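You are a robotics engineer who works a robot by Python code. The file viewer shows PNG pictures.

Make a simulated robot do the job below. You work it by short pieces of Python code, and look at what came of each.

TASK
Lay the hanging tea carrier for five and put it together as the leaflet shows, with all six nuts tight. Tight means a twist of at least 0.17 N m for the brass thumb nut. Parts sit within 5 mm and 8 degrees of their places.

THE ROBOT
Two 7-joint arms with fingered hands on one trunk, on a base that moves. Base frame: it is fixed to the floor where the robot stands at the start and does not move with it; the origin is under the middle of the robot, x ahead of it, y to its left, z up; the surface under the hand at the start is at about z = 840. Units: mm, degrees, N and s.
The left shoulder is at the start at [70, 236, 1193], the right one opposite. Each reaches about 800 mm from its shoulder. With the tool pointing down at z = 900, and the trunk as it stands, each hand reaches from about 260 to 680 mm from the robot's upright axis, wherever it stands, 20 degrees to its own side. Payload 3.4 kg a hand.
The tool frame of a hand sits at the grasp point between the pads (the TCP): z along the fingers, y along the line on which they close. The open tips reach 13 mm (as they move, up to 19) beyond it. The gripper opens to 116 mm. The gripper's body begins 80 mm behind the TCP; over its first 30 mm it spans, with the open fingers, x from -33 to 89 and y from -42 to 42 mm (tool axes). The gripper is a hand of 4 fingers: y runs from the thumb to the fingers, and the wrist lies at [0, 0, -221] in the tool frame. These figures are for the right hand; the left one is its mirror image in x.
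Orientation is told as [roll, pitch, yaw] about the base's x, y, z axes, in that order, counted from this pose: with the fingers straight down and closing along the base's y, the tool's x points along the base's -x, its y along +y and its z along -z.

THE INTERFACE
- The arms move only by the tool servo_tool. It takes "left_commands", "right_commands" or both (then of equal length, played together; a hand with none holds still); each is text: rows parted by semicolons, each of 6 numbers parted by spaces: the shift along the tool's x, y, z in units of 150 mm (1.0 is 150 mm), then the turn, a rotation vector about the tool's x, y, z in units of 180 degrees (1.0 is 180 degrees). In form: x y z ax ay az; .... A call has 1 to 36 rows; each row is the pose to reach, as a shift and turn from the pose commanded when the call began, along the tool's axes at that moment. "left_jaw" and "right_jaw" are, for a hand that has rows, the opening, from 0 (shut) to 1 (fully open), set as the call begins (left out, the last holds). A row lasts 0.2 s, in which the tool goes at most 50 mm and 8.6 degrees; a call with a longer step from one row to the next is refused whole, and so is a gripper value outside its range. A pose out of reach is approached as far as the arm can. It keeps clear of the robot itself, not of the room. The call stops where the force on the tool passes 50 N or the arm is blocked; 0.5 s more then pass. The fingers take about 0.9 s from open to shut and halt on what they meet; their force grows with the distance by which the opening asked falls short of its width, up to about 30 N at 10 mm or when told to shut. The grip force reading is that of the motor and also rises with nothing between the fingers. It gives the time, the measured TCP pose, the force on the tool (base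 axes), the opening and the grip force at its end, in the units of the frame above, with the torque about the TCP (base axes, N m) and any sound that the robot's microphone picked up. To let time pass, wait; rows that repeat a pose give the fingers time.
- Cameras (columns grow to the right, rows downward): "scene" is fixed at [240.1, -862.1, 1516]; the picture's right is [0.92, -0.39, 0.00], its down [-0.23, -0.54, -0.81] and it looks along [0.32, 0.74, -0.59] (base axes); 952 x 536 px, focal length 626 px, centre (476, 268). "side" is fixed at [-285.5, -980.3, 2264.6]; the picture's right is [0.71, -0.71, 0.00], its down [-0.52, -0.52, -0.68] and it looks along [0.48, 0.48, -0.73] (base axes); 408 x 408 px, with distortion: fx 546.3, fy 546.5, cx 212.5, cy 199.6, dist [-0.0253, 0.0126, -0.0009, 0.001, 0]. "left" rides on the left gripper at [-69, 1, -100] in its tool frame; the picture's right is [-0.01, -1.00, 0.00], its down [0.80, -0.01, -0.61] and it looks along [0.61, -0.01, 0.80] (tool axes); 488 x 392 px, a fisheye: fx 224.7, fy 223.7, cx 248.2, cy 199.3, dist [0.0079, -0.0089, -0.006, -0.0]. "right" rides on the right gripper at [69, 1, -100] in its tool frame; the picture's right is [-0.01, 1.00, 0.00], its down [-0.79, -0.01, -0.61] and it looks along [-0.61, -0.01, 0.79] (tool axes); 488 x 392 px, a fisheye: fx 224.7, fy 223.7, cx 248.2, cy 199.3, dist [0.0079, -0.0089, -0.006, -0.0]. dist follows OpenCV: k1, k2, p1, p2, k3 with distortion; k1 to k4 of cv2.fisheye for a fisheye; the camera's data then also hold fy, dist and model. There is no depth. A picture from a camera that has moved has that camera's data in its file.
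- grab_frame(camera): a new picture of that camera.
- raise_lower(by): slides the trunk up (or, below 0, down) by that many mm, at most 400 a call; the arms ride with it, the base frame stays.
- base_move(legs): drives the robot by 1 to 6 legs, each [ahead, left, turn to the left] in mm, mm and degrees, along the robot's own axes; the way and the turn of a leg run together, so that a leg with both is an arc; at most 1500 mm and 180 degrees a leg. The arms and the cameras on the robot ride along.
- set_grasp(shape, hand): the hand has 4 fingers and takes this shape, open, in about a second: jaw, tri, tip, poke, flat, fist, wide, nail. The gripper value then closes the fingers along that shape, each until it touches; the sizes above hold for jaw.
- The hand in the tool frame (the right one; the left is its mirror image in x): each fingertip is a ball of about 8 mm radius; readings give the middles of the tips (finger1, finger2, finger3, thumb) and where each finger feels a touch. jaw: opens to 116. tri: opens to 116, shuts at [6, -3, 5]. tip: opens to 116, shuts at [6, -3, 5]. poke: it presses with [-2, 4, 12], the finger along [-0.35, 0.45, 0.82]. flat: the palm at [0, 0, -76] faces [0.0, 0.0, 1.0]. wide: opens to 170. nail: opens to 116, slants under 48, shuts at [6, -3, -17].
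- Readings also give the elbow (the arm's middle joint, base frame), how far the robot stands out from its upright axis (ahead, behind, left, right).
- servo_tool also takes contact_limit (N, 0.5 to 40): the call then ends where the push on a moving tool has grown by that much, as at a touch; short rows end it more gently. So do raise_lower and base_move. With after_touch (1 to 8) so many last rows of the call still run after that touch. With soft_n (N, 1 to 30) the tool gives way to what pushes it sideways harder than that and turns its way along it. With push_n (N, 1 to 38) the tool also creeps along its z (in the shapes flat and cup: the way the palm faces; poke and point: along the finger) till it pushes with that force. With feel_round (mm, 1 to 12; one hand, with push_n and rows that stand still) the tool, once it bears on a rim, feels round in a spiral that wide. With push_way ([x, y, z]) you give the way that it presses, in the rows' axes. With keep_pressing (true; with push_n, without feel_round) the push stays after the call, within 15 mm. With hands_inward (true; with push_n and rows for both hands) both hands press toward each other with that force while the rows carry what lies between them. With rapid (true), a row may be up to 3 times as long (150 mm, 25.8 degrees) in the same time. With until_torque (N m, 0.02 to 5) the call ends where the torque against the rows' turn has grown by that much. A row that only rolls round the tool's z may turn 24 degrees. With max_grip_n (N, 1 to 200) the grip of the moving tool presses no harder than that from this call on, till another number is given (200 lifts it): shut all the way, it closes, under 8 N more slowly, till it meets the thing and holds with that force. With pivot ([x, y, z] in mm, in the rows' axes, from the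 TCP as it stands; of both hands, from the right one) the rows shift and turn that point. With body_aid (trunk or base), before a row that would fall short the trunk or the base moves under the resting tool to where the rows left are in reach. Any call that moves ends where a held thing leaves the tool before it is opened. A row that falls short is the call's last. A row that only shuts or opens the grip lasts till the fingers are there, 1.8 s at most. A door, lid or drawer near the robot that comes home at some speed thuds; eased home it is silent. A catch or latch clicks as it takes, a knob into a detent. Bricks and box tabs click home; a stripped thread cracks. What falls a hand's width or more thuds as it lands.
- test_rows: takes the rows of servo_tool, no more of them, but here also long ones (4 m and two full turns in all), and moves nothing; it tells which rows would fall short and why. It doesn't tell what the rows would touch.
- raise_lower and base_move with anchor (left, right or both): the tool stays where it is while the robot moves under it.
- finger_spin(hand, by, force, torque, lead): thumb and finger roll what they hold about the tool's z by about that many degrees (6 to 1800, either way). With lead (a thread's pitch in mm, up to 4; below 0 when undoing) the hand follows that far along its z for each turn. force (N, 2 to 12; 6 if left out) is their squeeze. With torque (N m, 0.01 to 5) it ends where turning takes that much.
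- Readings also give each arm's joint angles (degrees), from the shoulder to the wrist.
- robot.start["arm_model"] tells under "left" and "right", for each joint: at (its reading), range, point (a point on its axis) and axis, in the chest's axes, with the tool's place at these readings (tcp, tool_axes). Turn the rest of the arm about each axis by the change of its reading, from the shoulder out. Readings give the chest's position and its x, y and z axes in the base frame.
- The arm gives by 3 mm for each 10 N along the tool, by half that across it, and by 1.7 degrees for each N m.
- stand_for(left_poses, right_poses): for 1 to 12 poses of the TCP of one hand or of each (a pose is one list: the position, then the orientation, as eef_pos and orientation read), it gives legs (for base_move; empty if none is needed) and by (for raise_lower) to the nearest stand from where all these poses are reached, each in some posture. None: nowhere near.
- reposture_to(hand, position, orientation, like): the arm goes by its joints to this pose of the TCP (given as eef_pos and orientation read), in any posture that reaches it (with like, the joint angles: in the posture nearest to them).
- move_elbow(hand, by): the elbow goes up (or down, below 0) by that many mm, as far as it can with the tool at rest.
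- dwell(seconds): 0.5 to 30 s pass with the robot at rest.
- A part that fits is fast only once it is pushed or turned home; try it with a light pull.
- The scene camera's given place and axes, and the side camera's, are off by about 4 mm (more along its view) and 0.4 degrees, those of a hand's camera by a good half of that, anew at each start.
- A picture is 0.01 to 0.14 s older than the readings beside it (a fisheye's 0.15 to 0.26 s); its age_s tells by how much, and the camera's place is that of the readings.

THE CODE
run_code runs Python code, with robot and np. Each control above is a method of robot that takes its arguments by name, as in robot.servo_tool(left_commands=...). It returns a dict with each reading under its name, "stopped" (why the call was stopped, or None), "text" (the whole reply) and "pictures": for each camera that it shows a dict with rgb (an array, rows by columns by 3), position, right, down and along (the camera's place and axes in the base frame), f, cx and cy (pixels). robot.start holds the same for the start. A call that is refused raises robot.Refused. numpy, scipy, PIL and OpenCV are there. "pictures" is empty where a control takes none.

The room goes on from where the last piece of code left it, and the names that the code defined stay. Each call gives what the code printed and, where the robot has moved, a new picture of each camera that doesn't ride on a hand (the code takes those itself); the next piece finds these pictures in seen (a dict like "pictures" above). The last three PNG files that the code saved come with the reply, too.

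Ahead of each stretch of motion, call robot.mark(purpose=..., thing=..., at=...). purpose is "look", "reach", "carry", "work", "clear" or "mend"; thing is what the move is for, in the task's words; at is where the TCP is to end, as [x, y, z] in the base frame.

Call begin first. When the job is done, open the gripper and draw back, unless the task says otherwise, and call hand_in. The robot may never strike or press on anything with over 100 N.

Request:
begin()

```text
The code runs in /workdir/runs/start0.
time: 0.0
left_eef_pos: [446.2, 142.9, 1132.8]
left_orientation: [0.0, 0.0, 0.0]
left_ft_force: [-0.1, -0.1, 0.0]
left_wrist_torque: [-0.02, -0.05, -0.01]
left_grip_width: 115.7
left_finger_force: 0.1
left_shape: jaw
left_fingertips: [[-19.3, 65.7, 4.8], [19.4, 66.2, 4.7], [19.0, -66.5, 5.6], [-19.0, -66.1, 4.8]]
left_joint angles: [102.0, 39.0, -76.2, 99.4, -76.7, 109.2, -26.1]
left_elbow: [290.4, 387.5, 1246.8]
right_eef_pos: [383.2, -280.1, 1175.2]
right_orientation: [0.0, 0.0, -0.2]
right_ft_force: [0.3, 1.1, 0.3]
right_wrist_torque: [-0.01, -0.04, 0.0]
right_grip_width: 115.9
right_finger_force: 0.0
right_shape: jaw
right_fingertips: [[18.7, 67.1, 5.2], [-18.6, 65.8, 5.3], [-18.7, -66.3, 4.8], [19.0, -66.0, 4.8]]
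right_joint angles: [-5.4, 132.7, 25.9, 111.4, -44.4, 88.3, 123.1]
right_elbow: [115.4, -427.2, 1385.4]
trunk travel left (down, up): [-700.0, 240.0]
robot x, y, heading: [1.3, 1.9, -0.1]
stands out: [542.0, 263.0, 456.0, 507.0]
chest position: [2.9, -0.4, 1192.7]
chest axes: [[1.0, 0.0, -0.0024], [0.0, 1.0, 0.0004], [0.0024, -0.0004, 1.0]]
at 0 s; pictures: scene, side
```

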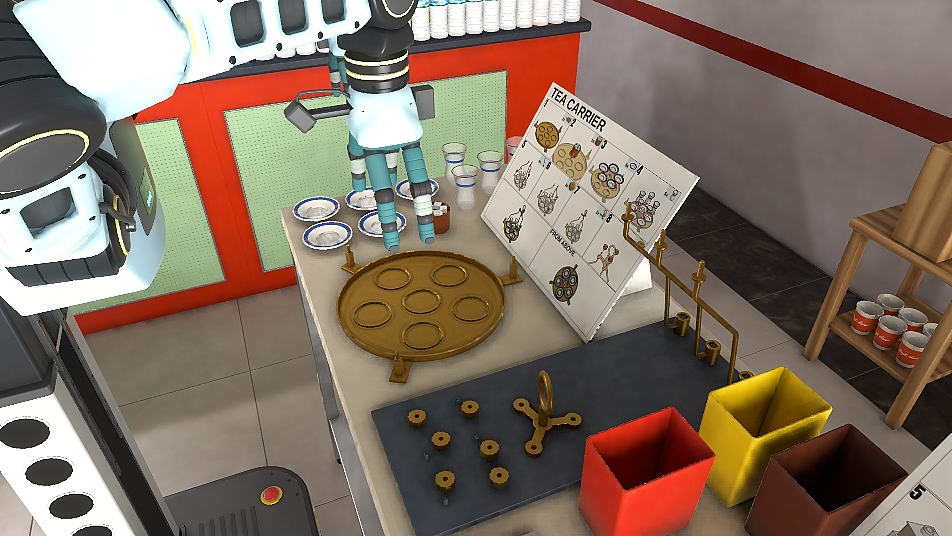

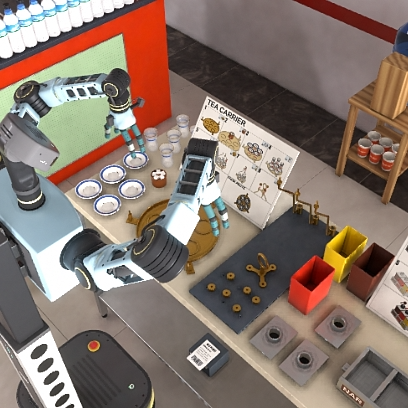

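```python
from PIL import Image
import cv2, json
print(robot.start.keys())
print(robot.start['arm_model'])
P={}
for c in ['scene','side','left','right']:
    r=robot.grab_frame(camera=c)
    p=r['pictures'][c]
    P[c]=p
    print(c,{k:(v if k!='rgb' else v.shape) for k,v in p.items()})
def save(a,name,s=1,box=None):
    im=Image.fromarray(a)
    if box: im=im.crop(box)
    im=im.resize((int(im.width*s),int(im.height*s)),Image.LANCZOS)
    im.save(name)
save(P['scene']['rgb'],'a.png',4,(470,70,710,350))
save(P['left']['rgb'],'l.png',2)
save(P['right']['rgb'],'r.png',2)
```

```text
dict_keys(['stopped', 'text', 'time', 'left_eef_pos', 'left_orientation', 'left_ft_force', 'left_wrist_torque', 'left_grip_width', 'left_finger_force', 'left_shape', 'left_fingertips', 'left_joint angles', 'left_elbow', 'right_eef_pos', 'right_orientation', 'right_ft_force', 'right_wrist_torque', 'right_grip_width', 'right_finger_force', 'right_shape', 'right_fingertips', 'right_joint angles', 'right_elbow', 'trunk travel left (down, up)', 'robot x, y, heading', 'stands out', 'chest position', 'chest axes', 'pictures', 'arm_model'])
{'left': {'at': [102.01, 38.97, -76.15, 99.42, -76.67, 109.22, -26.09], 'range': [[-66.0, 170.0], [-23.0, 147.0], [-147.0, 147.0], [2.0, 144.0], [-164.0, 164.0], [-115.0, 115.0], [-172.0, 172.0]], 'point': [[67.2, 169.7, 0.2], [67.2, 236.6, 0.2], [129.5, 288.2, 13.6], [290.7, 387.0, 55.2], [355.1, 318.9, 93.7], [440.7, 144.0, 162.0], [440.9, 144.0, 107.0]], 'axis': [[0.0, -1.0, 0.0004], [-0.2104, 0.0004, 0.9776], [-0.7601, -0.629, -0.1633], [0.3514, -0.1864, -0.9175], [-0.4148, 0.8475, -0.3311], [0.8977, 0.4406, 0.003], [-0.0036, 0.0004, 1.0]], 'slides': [False, False, False, False, False, False, False], 'tcp': [441.5, 143.9, -59.4], 'tool_axes': [[-1.0, -0.0008, -0.0036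], [-0.0008, 1.0, -0.0004], [0.0036, -0.0004, -1.0]]}, 'right': {'at': [-5.39, 132.75, 25.9, 111.4, -44.4, 88.27, 123.07], 'range': [[-66.0, 170.0], [-23.0, 147.0], [-147.0, 147.0], [2.0, 144.0], [-164.0, 164.0], [-115.0, 115.0], [-172.0, 172.0]], 'point': [[67.2, -168.7, 0.3], [67.2, -235.6, 0.3], [72.3, -295.8, 55.8], [110.7, -427.9, 192.1], [203.5, -391.5, 210.1], [376.6, -279.3, 204.7], [376.8, -279.3, 149.7]], 'axis': [[0.0, -1.0, 0.0004], [-0.9958, 0.0, 0.0916], [0.0622, -0.7341, 0.6762], [-0.3745, 0.6109, 0.6976], [0.8387, 0.544, -0.0262], [-0.5442, 0.8389, -0.0025], [0.0047, 0.0001, -1.0]], 'slides': [False, False, False, False, False, False, False], 'tcp': [377.6, -279.3, -16.8], 'tool_axes': [[-1.0, 0.0018, -0.0047], [0.0018, 1.0, 0.0001], [0.0047, 0.0001, -1.0]]}}
scene {'position': array([ 240.1, -862.1, 1516. ]), 'right': array([ 0.9199, -0.3921,  0.    ]), 'down': array([-0.231 , -0.5419, -0.8081]), 'along': array([ 0.3168,  0.7434, -0.5891]), 'f': 625.9, 'cx': 476.0, 'cy': 268.0, 'age_s': 0.104, 'rgb': (536, 952, 3)}
side {'position': array([-285.5, -980.3, 2264.6]), 'right': array([ 0.7089, -0.7053,  0.    ]), 'down': array([-0.515 , -0.5176, -0.6833]), 'along': array([ 0.4819,  0.4844, -0.7302]), 'f': 546.3, 'cx': 212.5, 'cy': 199.6, 'fy': 546.5, 'dist': array([-0.0253,  0.0126, -0.0009,  0.001 ,  0.    ]), 'model': 'radial', 'age_s': 0.091, 'rgb': (408, 408, 3)}
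left {'position': array([ 516.5,  144.5, 1232.3]), 'right': array([ 0.0112, -1.    , -0.001 ]), 'down': array([-0.7934, -0.0095,  0.6086]), 'along': array([-0.6085, -0.0061, -0.7935]), 'f': 224.7, 'cx': 248.2, 'cy': 199.3, 'fy': 223.7, 'dist': array([ 0.0079, -0.0089, -0.006 , -0.    ]), 'model': 'fisheye', 'age_s': 0.251, 'rgb': (392, 488, 3)}
right {'position': array([ 315.8, -279.8, 1275. ]), 'right': array([0.0117, 0.9999, 0.0013]), 'down': array([ 0.7947, -0.01  ,  0.6069]), 'along': array([ 0.6069, -0.0061, -0.7947]), 'f': 224.7, 'cx': 248.2, 'cy': 199.3, 'fy': 223.7, 'dist': array([ 0.0079, -0.0089, -0.006 , -0.    ]), 'model': 'fisheye', 'age_s': 0.217, 'rgb': (392, 488, 3)}
at 0 s; pictures: a.png, l.png, r.png
```

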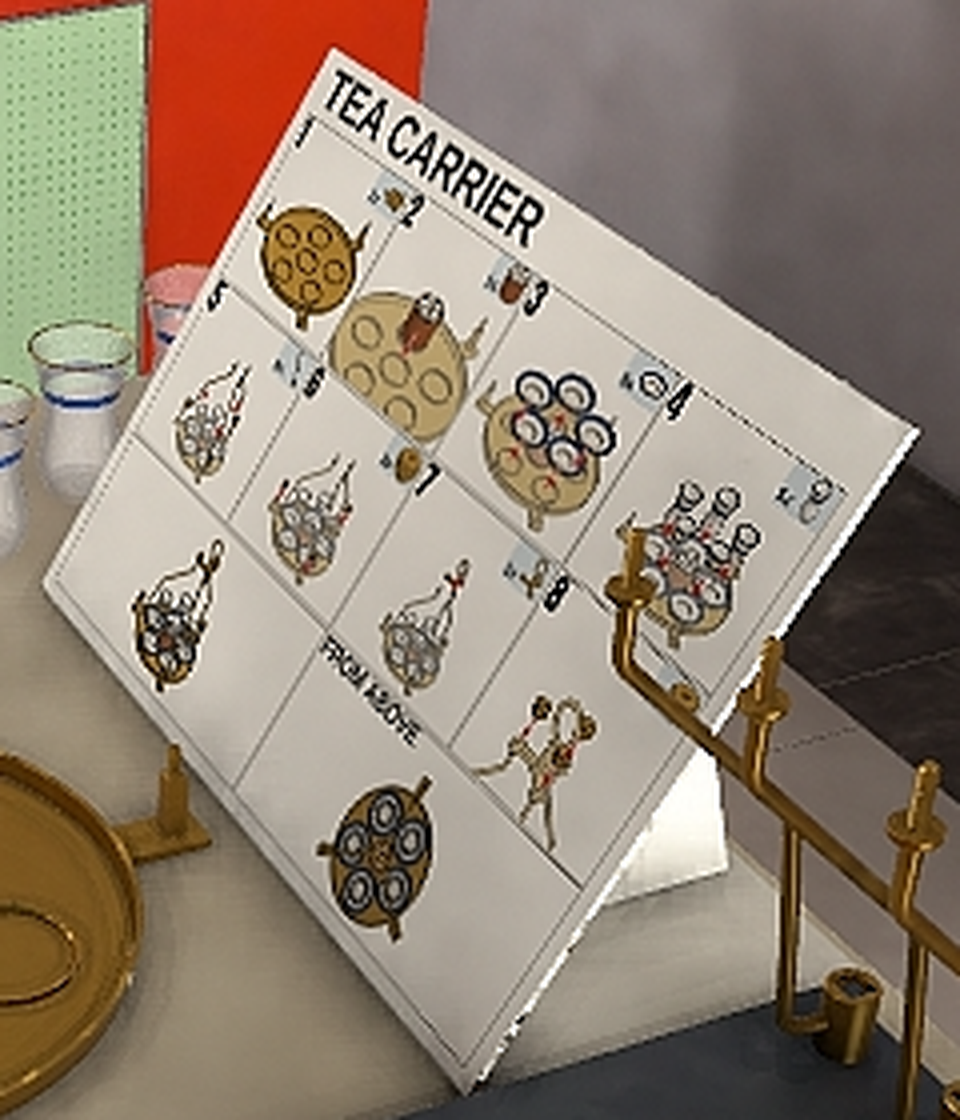

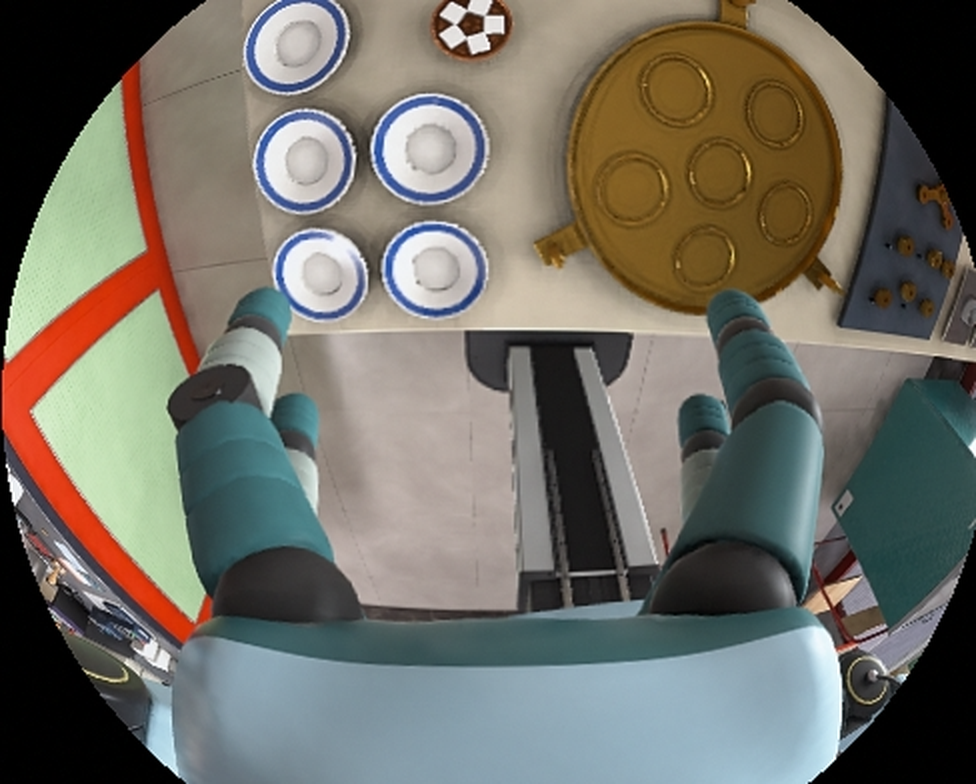

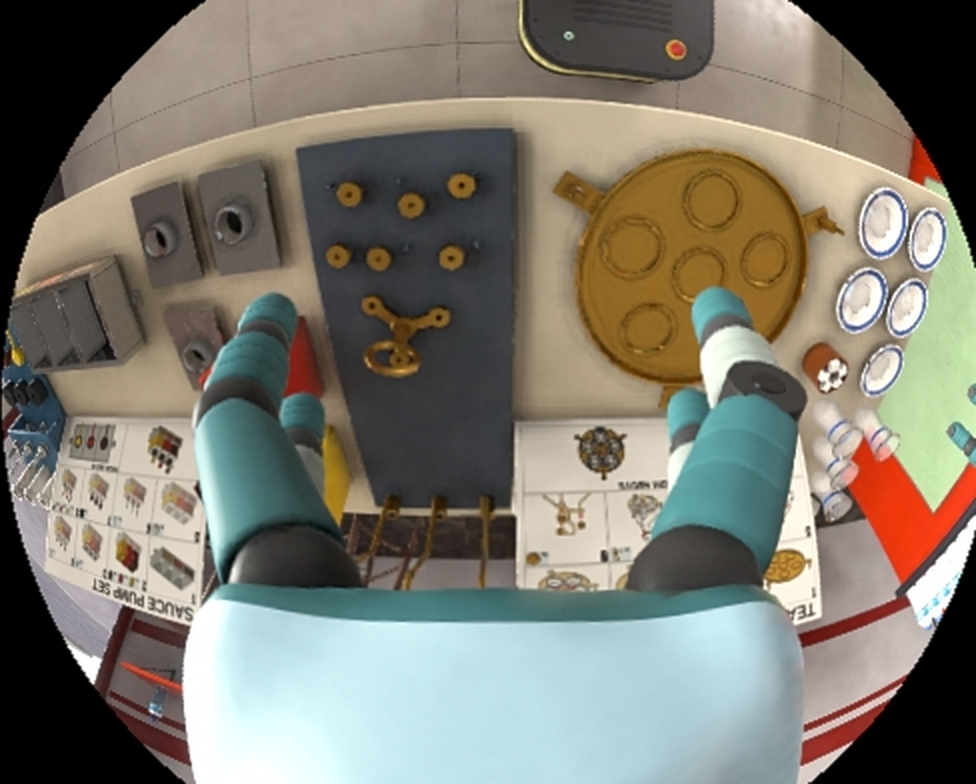

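```python
def ray(p,u,v):
    fx=p['f']; fy=p.get('fy',fx)
    m=p.get('model')
    if m=='fisheye':
        K=np.array([[fx,0,p['cx']],[0,fy,p['cy']],[0,0,1.]])
        xd=(u-p['cx'])/fx; yd=(v-p['cy'])/fy
        td=np.hypot(xd,yd); k=p['dist']; t=td
        for _ in range(20):
            t=td/(1+k[0]*t**2+k[1]*t**4+k[2]*t**6+k[3]*t**8)
        s=np.sin(t)/td if td>1e-9 else 1
        d=np.array([xd*s,yd*s,np.cos(t)])
    elif m=='radial':
        K=np.array([[fx,0,p['cx']],[0,fy,p['cy']],[0,0,1.]])
        q=cv2.undistortPoints(np.array([[[u,v]]],float),K,np.array(p['dist']))[0,0]
        d=np.array([q[0],q[1],1.])
    else:
        d=np.array([(u-p['cx'])/fx,(v-p['cy'])/fy,1.])
    w=d[0]*np.array(p['right'])+d[1]*np.array(p['down'])+d[2]*np.array(p['along'])
    return np.array(p['position'],float),w/np.linalg.norm(w)
def hit(p,u,v,z):
    o,d=ray(p,u,v); return o+d*(z-o[2])/d[2]
def proj(p,X):
    X=np.asarray(X,float); D=X-np.array(p['position'])
    x=D@np.array(p['right']); y=D@np.array(p['down']); z=D@np.array(p['along'])
    fx=p['f']; fy=p.get('fy',fx); m=p.get('model')
    if m=='fisheye':
        r=np.hypot(x,y); t=np.arctan2(r,z); k=p['dist']
        td=t*(1+k[0]*t**2+k[1]*t**4+k[2]*t**6+k[3]*t**8)
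        s=td/np.maximum(r,1e-9)
        return np.stack([p['cx']+fx*x*s,p['cy']+fy*y*s],-1)
    a=x/z;b=y/z
    if m=='radial':
        k1,k2,p1,p2,k3=p['dist']; r2=a*a+b*b; g=1+k1*r2+k2*r2*r2+k3*r2**3
        a,b=a*g+2*p1*a*b+p2*(r2+2*a*a), b*g+p1*(r2+2*b*b)+2*p2*a*b
    return np.stack([p['cx']+fx*a,p['cy']+fy*b],-1)
def tri(obs):
    A=np.zeros((3,3));b=np.zeros(3);R=[]
    for p,u,v in obs:
        o,d=ray(p,u,v); M=np.eye(3)-np.outer(d,d); A+=M;b+=M@o;R.append((o,M))
    X=np.linalg.solve(A,b)
    return X,[round(float(np.linalg.norm(M@(X-o))),1) for o,M in R]
def warp(p,O,U,V,w,h,s):
    # O origin (top-left), U right, V down unit vectors, w,h mm, s px/mm
    uu,vv=np.meshgrid((np.arange(int(w*s))+.5)/s,(np.arange(int(h*s))+.5)/s)
    X=np.array(O)+uu[...,None]*np.array(U)+vv[...,None]*np.array(V)
    q=proj(p,X).astype(np.float32)
    return cv2.remap(p['rgb'],q[...,0],q[...,1],cv2.INTER_CUBIC)
from PIL import ImageDraw
def top(p,x0,x1,y0,y1,z,s,name=None,grid=50):
    # map: up=+x, left=+y
    a=warp(p,[x1,y1,z],[0,-1,0],[-1,0,0],y1-y0,x1-x0,s)
    im=Image.fromarray(a); d=ImageDraw.Draw(im)
    if grid:
        for x in range(int(np.ceil(x0/grid))*grid,int(x1)+1,grid):
            for y in range(int(np.ceil(y0/grid))*grid,int(y1)+1,grid):
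                u=(y1-y)*s;v=(x1-x)*s
                d.line([u-3,v,u+3,v],fill=(0,255,0));d.line([u,v-3,u,v+3],fill=(0,255,0))
            d.text((0,(x1-x)*s),str(x),fill=(255,0,255))
        for y in range(int(np.ceil(y0/grid))*grid,int(y1)+1,grid):
            d.text(((y1-y)*s,0),str(y),fill=(255,0,255))
    if name: im.save(name)
    return im
def crop(p,box,s,name=None,tick=10):
    im=Image.fromarray(p['rgb']).crop(box)
    im=im.resize((int(im.width*s),int(im.height*s)),Image.BICUBIC)
    d=ImageDraw.Draw(im)
    if tick:
        for u in range(int(np.ceil(box[0]/tick))*tick,box[2],tick):
            x=(u-box[0]+.5)*s; d.line([x,0,x,6],fill=(0,255,0)); d.text((x+1,6),str(u),fill=(0,255,0))
        for v in range(int(np.ceil(box[1]/tick))*tick,box[3],tick):
            y=(v-box[1]+.5)*s; d.line([0,y,6,y],fill=(0,255,0)); d.text((7,y-4),str(v),fill=(0,255,0))
    if name: im.save(name)
    return im
def avg(cam,n=6):
    ps=[robot.grab_frame(camera=cam)['pictures'][cam] for _ in range(n)]
    p=dict(ps[-1]); p['rgb']=np.mean([q['rgb'].astype(float) for q in ps],0).round().astype(np.uint8); return p
S0=avg('scene'); D0=avg('side'); L0=avg('left'); R0=avg('right')
src=np.float32([[553,82],[700,177],[587,343],[480.5,215.5]])
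dst=np.float32([[0,0],[1400,0],[1400,1000],[0,1000]])
H=cv2.getPerspectiveTransform(src,dst)
Image.fromarray(cv2.warpPerspective(S0['rgb'],H,(1400,1000),flags=cv2.INTER_LANCZOS4)).save('a.png')
crop(S0,(600,190,780,400),5,'b.png',20)
crop(S0,(280,120,560,390),4,'c.png',20)
```

```text
at 0 s; pictures: a.png, b.png, c.png
```

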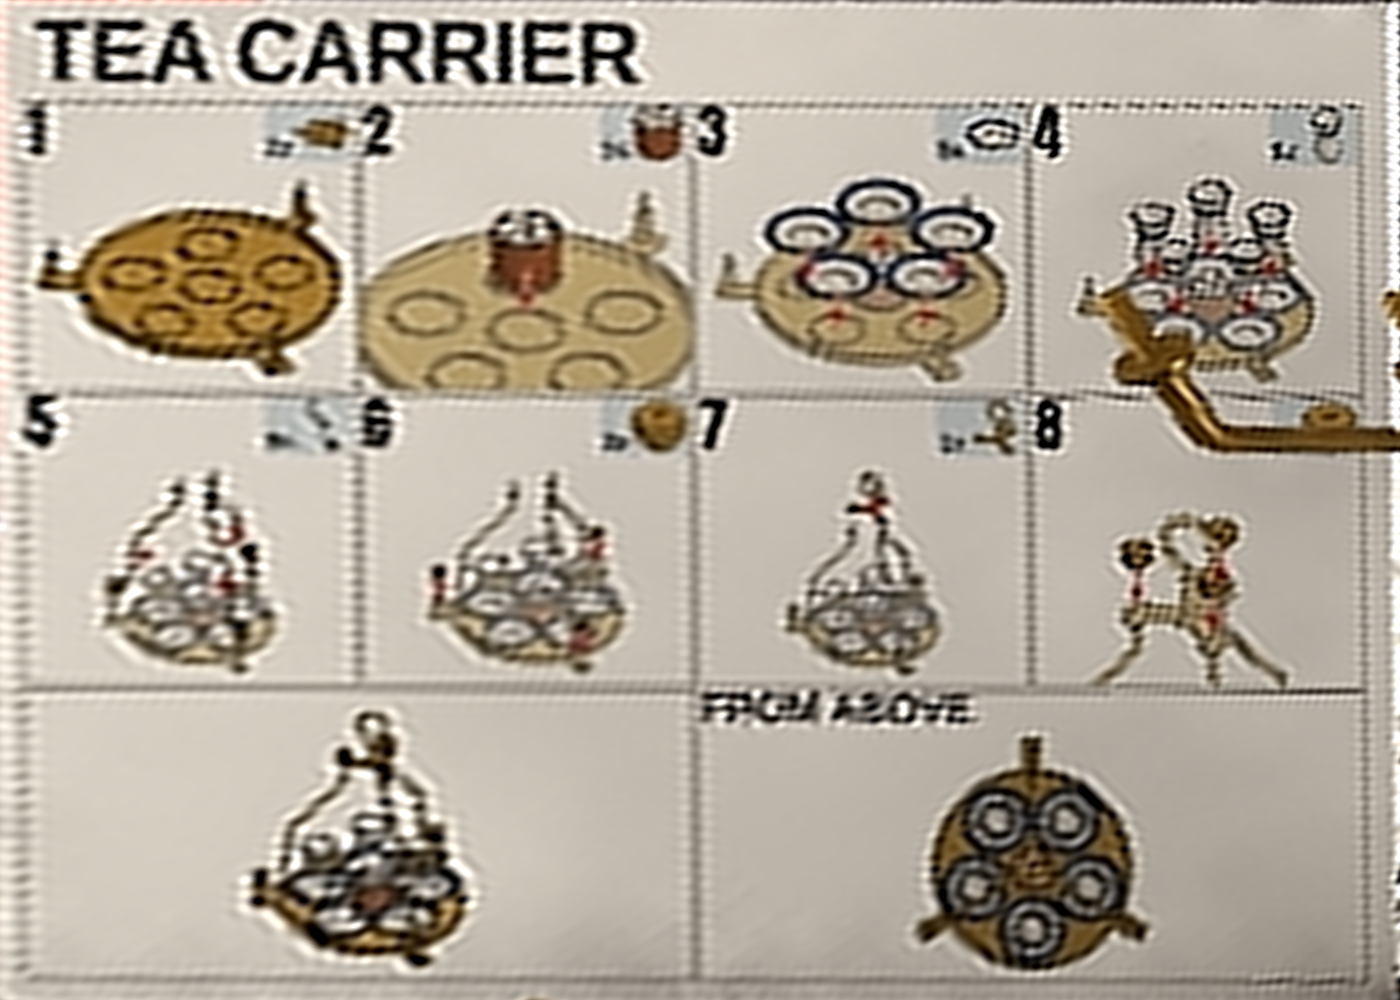

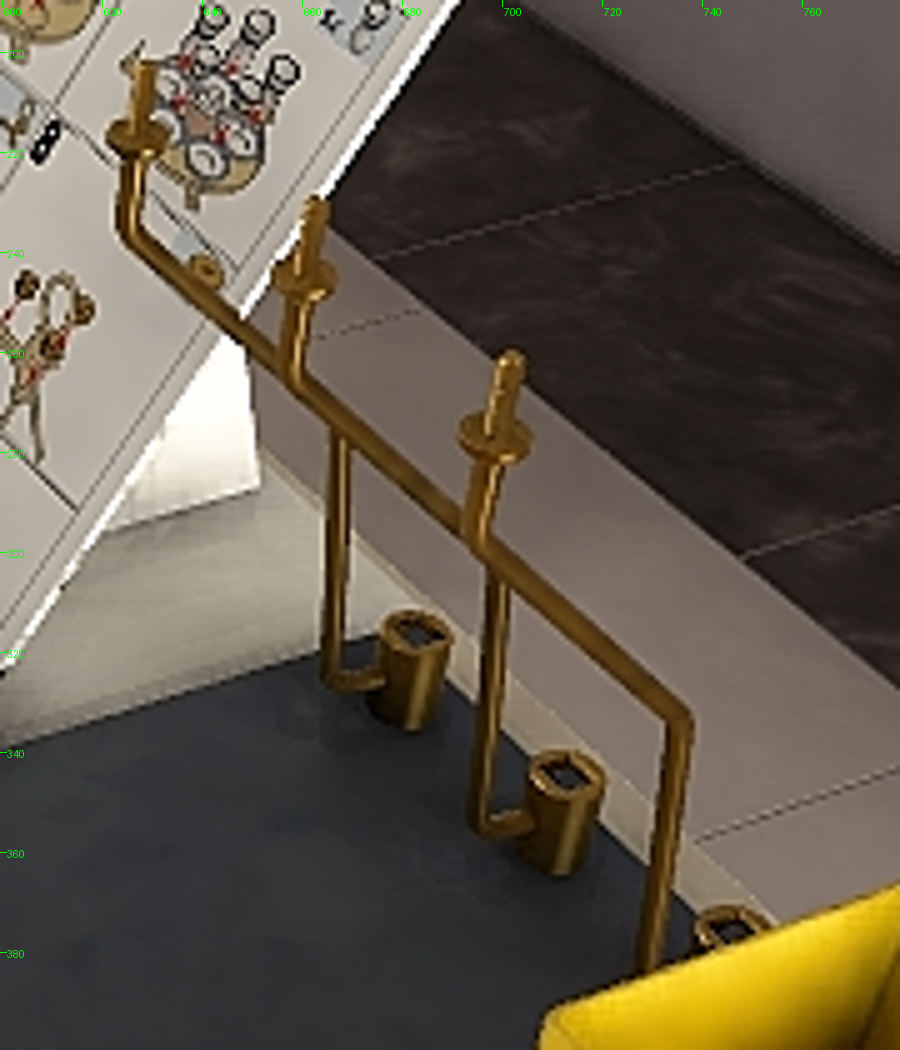

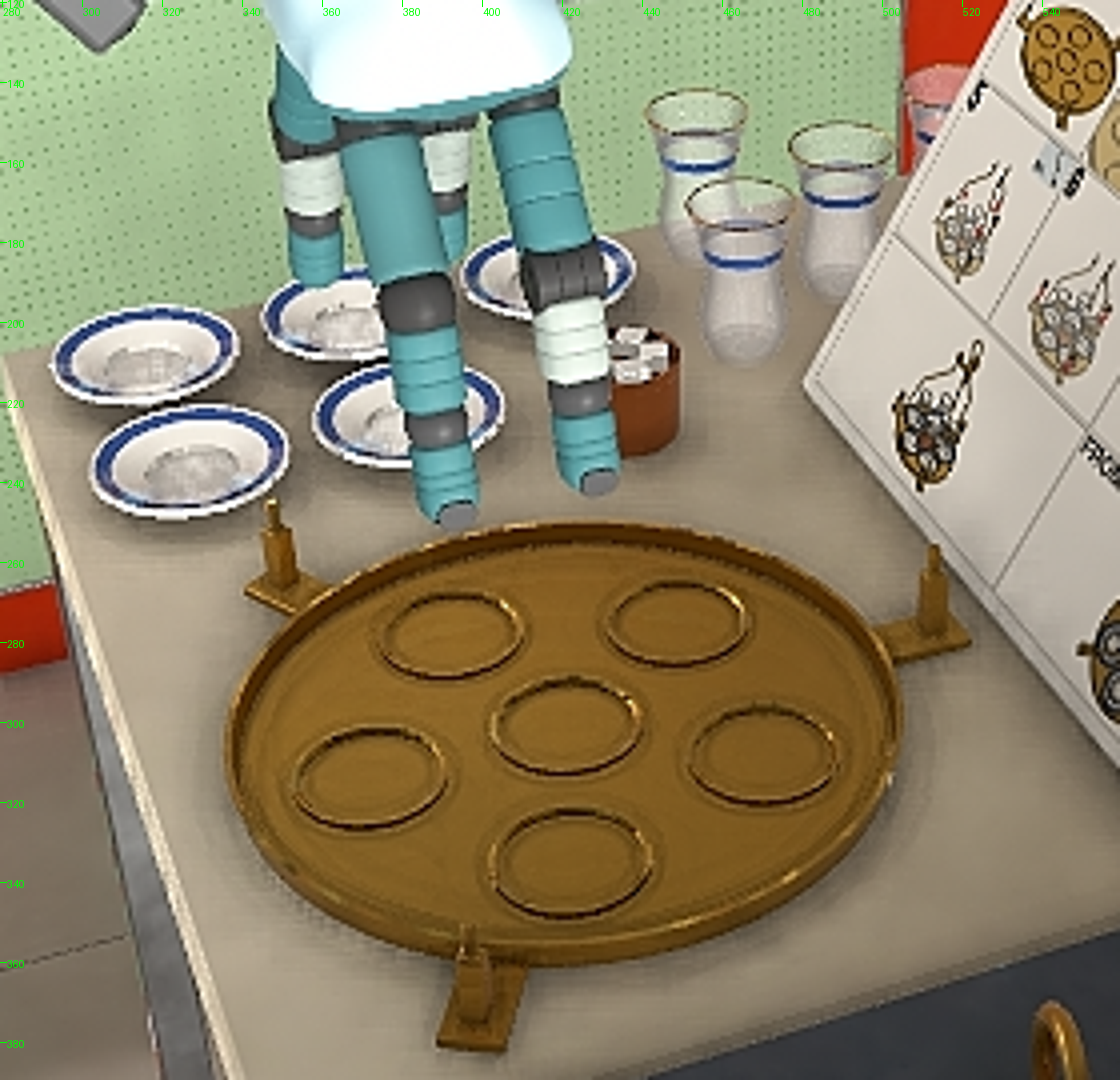

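```python
top(S0,250,950,-600,500,840,1.3,'a.png')
top(R0,250,950,-600,500,840,1.3,'b.png')
crop(S0,(390,360,600,520),6,'c.png',20)
```

```text
at 0 s; pictures: a.png, b.png, c.png
```

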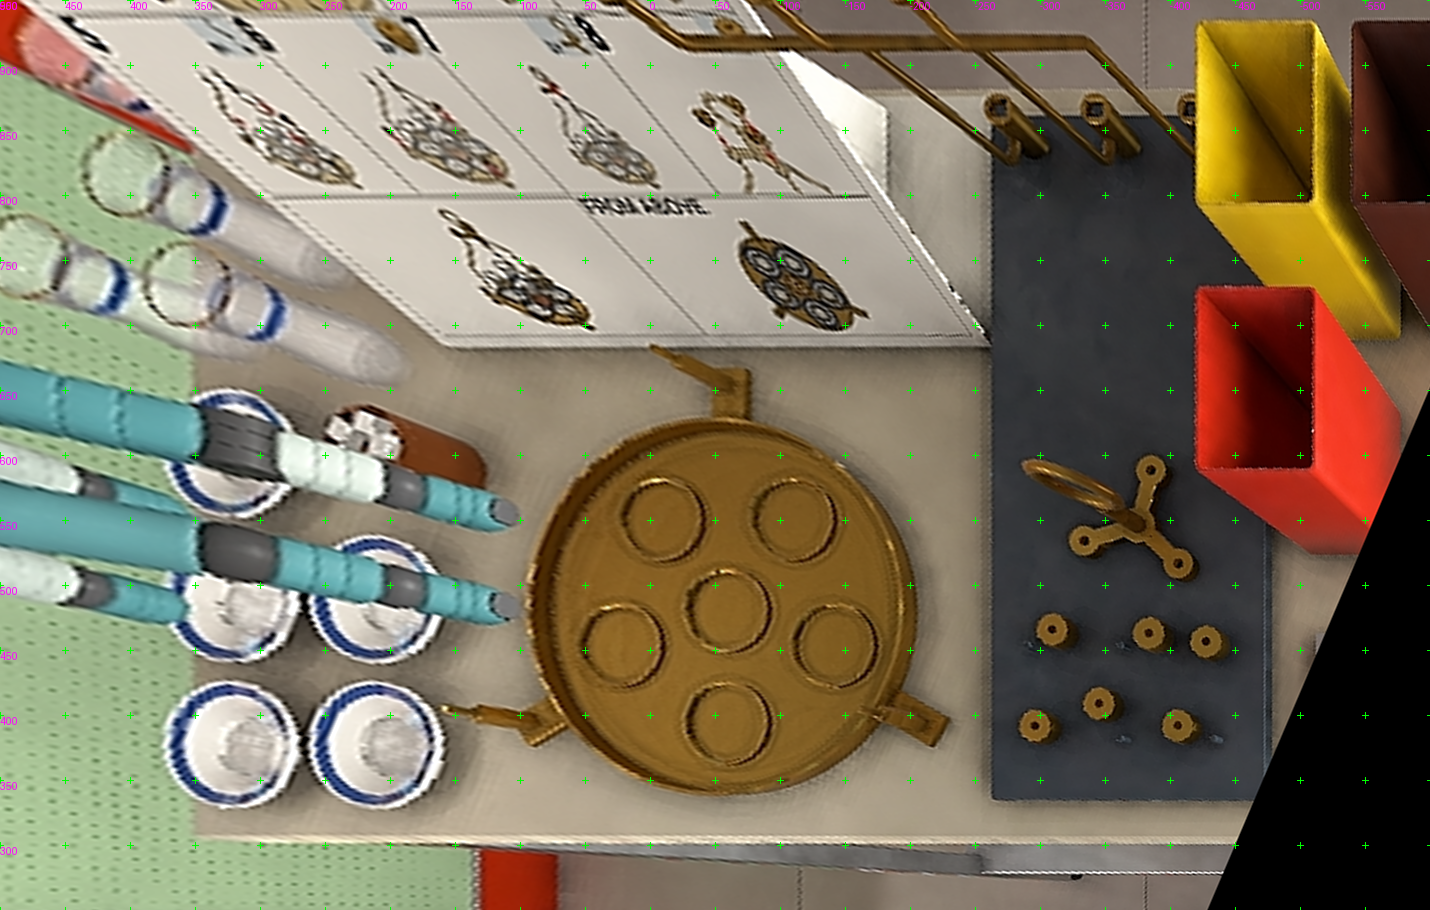

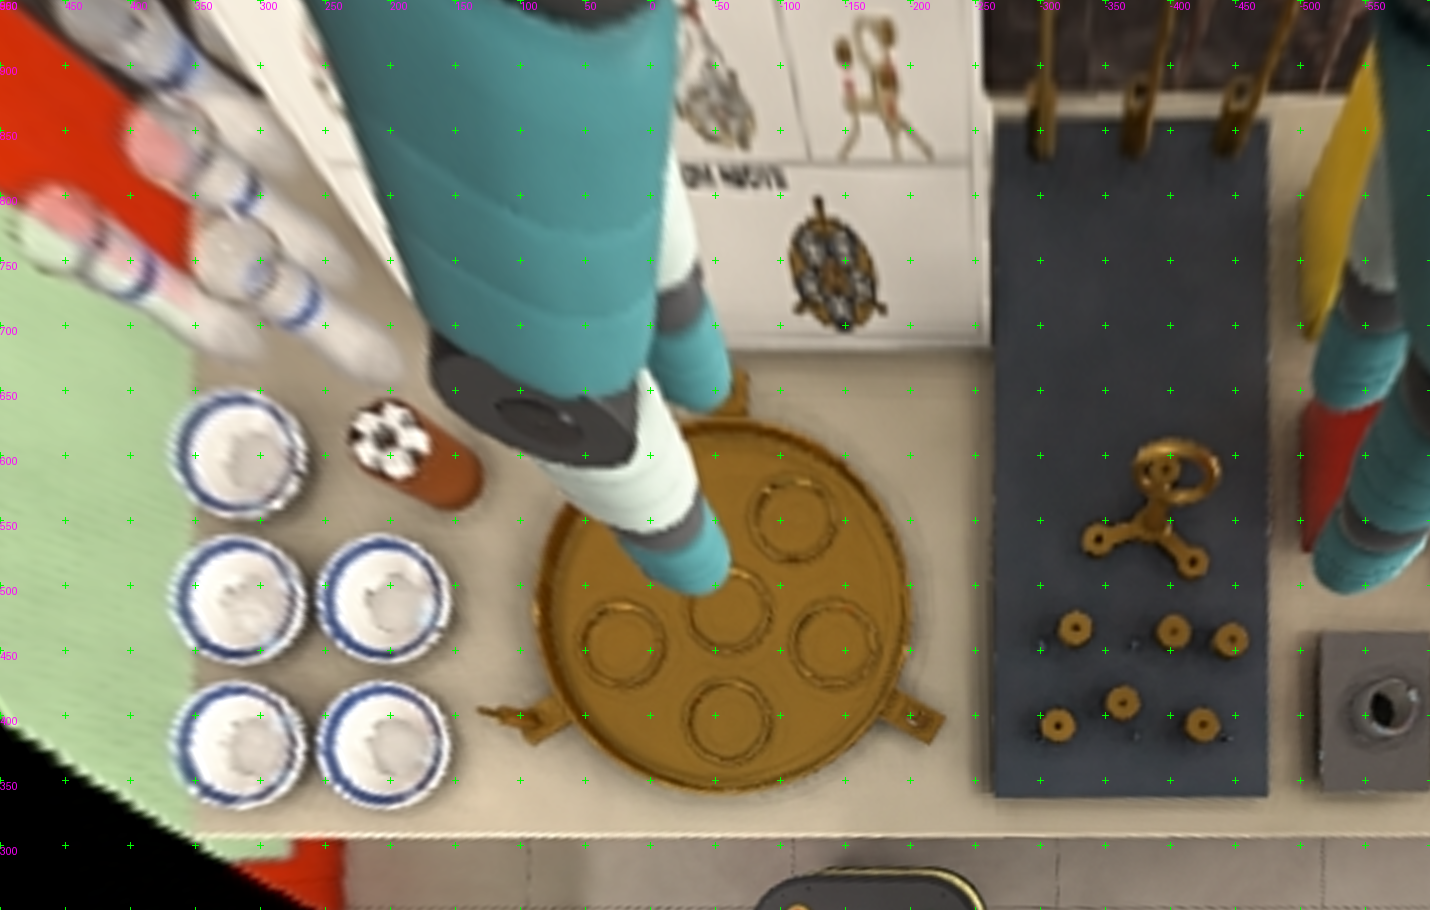

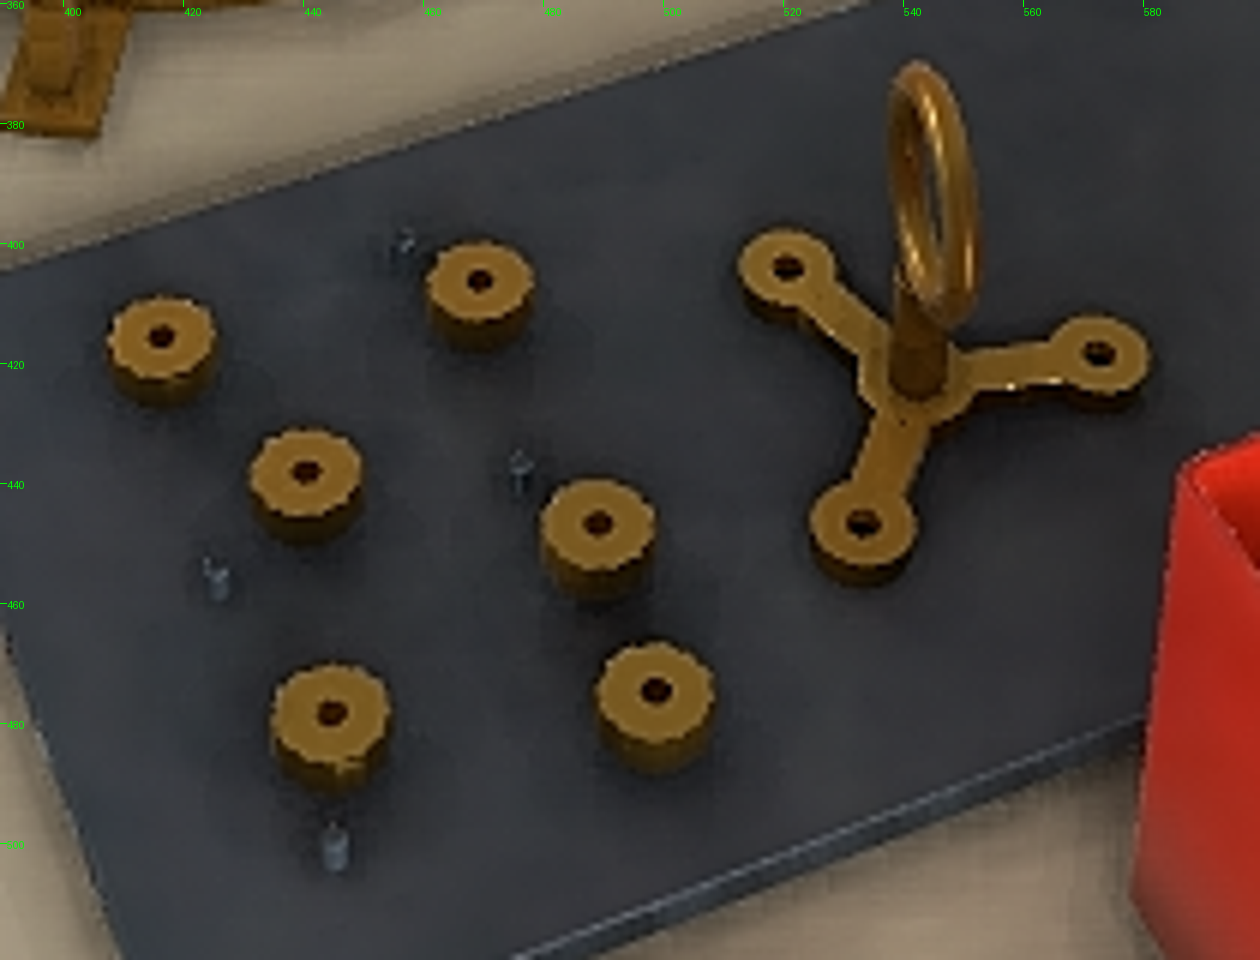

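```python
crop(D0,(255,165,355,255),11,'a.png',10)
crop(D0,(70,100,210,225),8,'b.png',10)
crop(L0,(110,0,440,170),4,'c.png',20)
```

```text
at 0 s; pictures: a.png, b.png, c.png
```

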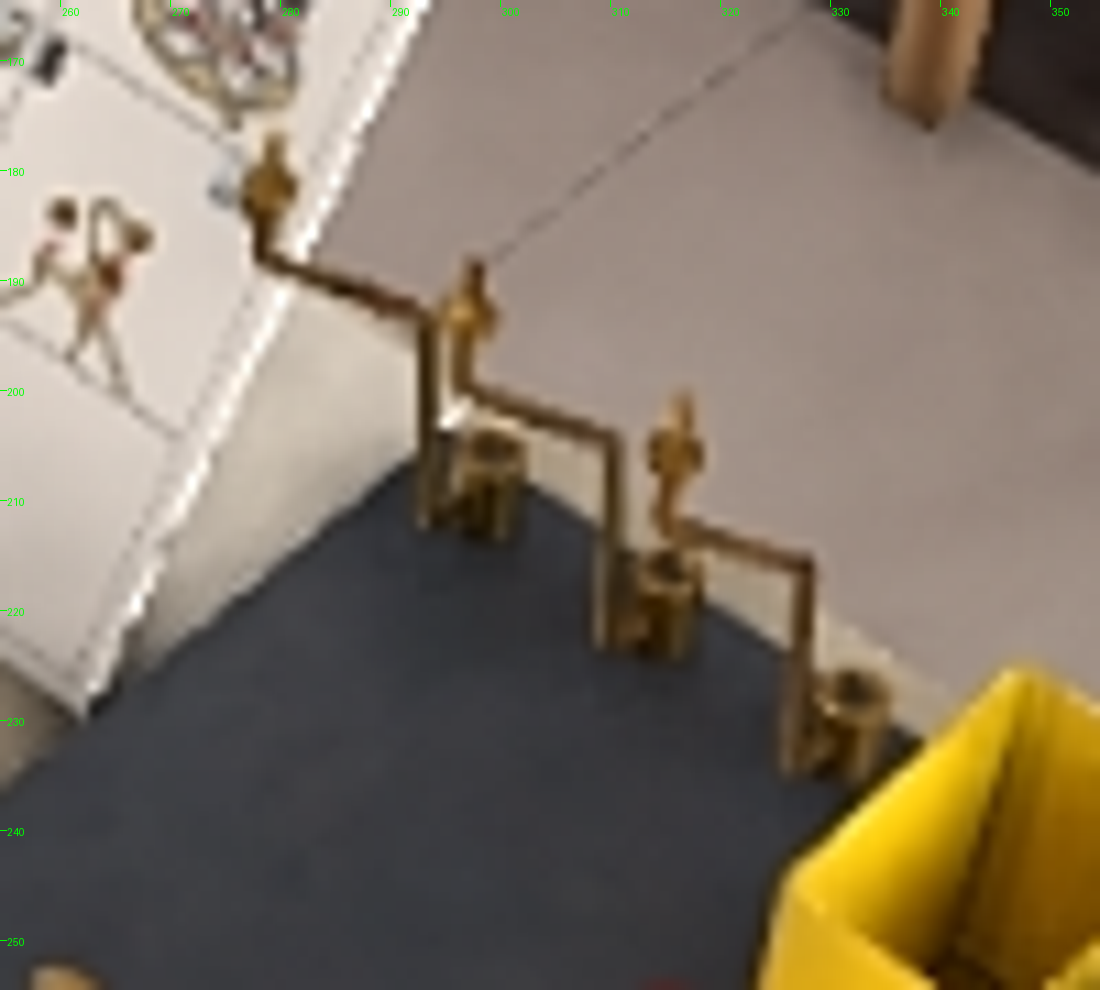

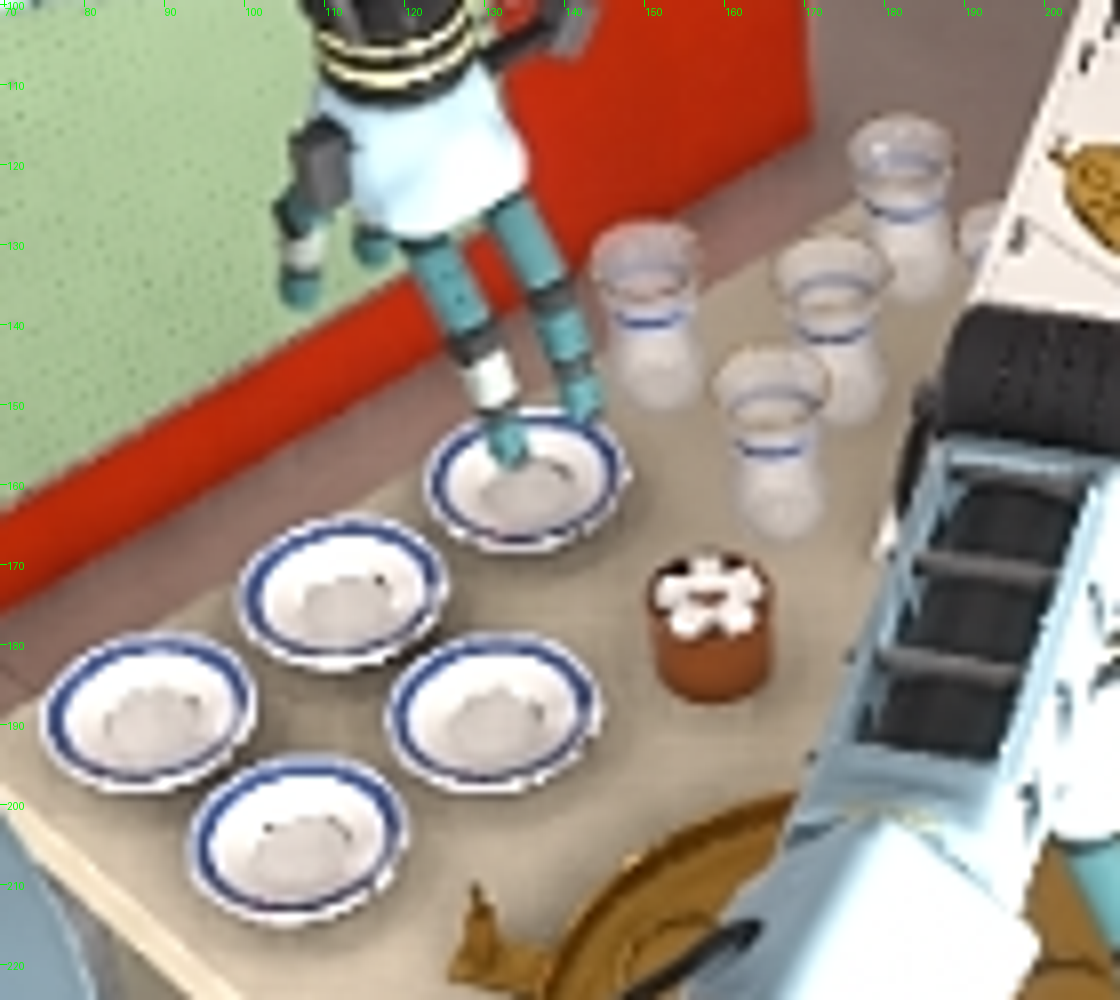

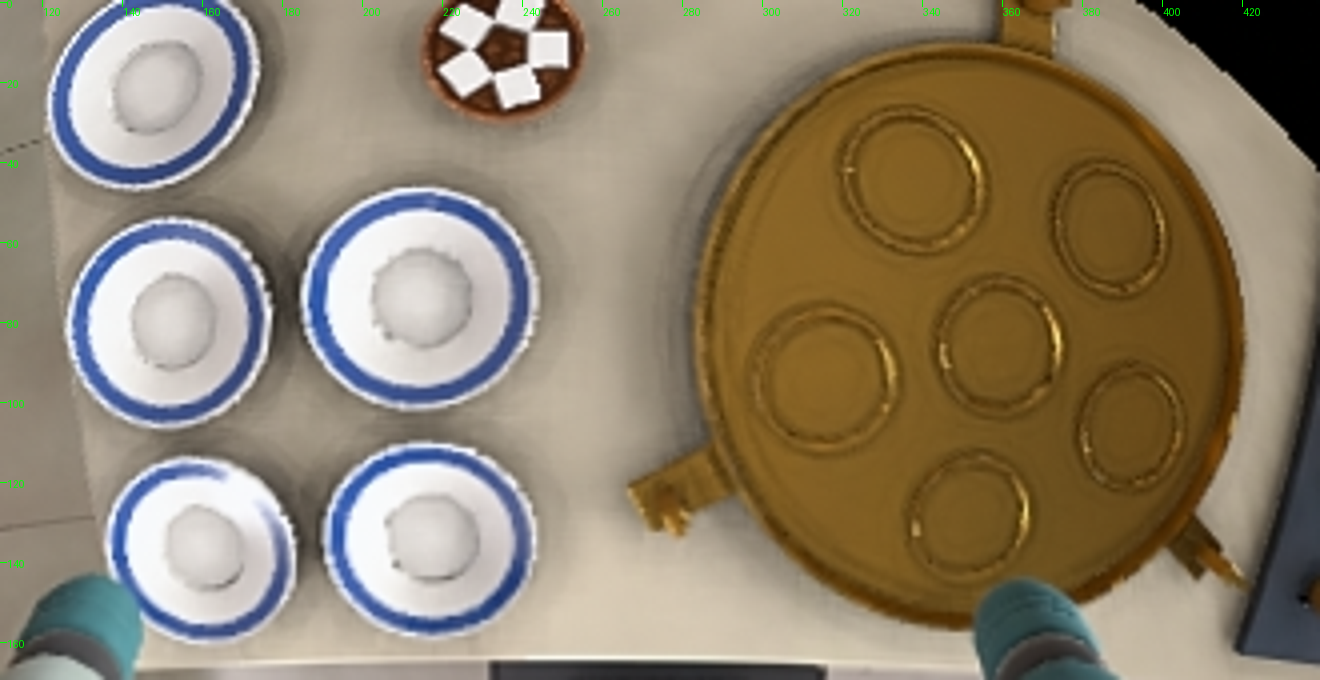

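```python
def mosaic(ims,name,cols=3):
    w=max(i.width for i in ims);h=max(i.height for i in ims)
    rows=(len(ims)+cols-1)//cols
    M=Image.new('RGB',(w*cols,h*rows))
    for k,i in enumerate(ims): M.paste(i,((k%cols)*w,(k//cols)*h))
    M.save(name)
def around(p,X,half=20,s=10,tick=10,marks=None):
    u,v=proj(p,X); box=(int(u-half),int(v-half),int(u-half)+2*half,int(v-half)+2*half)
    im=crop(p,box,s,None,tick)
    if marks is not None:
        d=ImageDraw.Draw(im)
        for m in marks:
            m=np.atleast_2d(m); q=(proj(p,m)-np.array(box[:2])+.5)*s
            if len(m)==1:
                x,y=q[0]; d.line([x-4,y,x+4,y],fill=(255,0,0)); d.line([x,y-4,x,y+4],fill=(255,0,0))
            else: d.line([tuple(a) for a in q],fill=(255,0,0))
    return im
posts=[(650,-61,865),(395,87,865),(395,-208,865)]
mosaic([around(p,X,22,10) for p in (S0,L0,R0) for X in posts],'a.png')
```

```text
at 0 s; pictures: a.png
```

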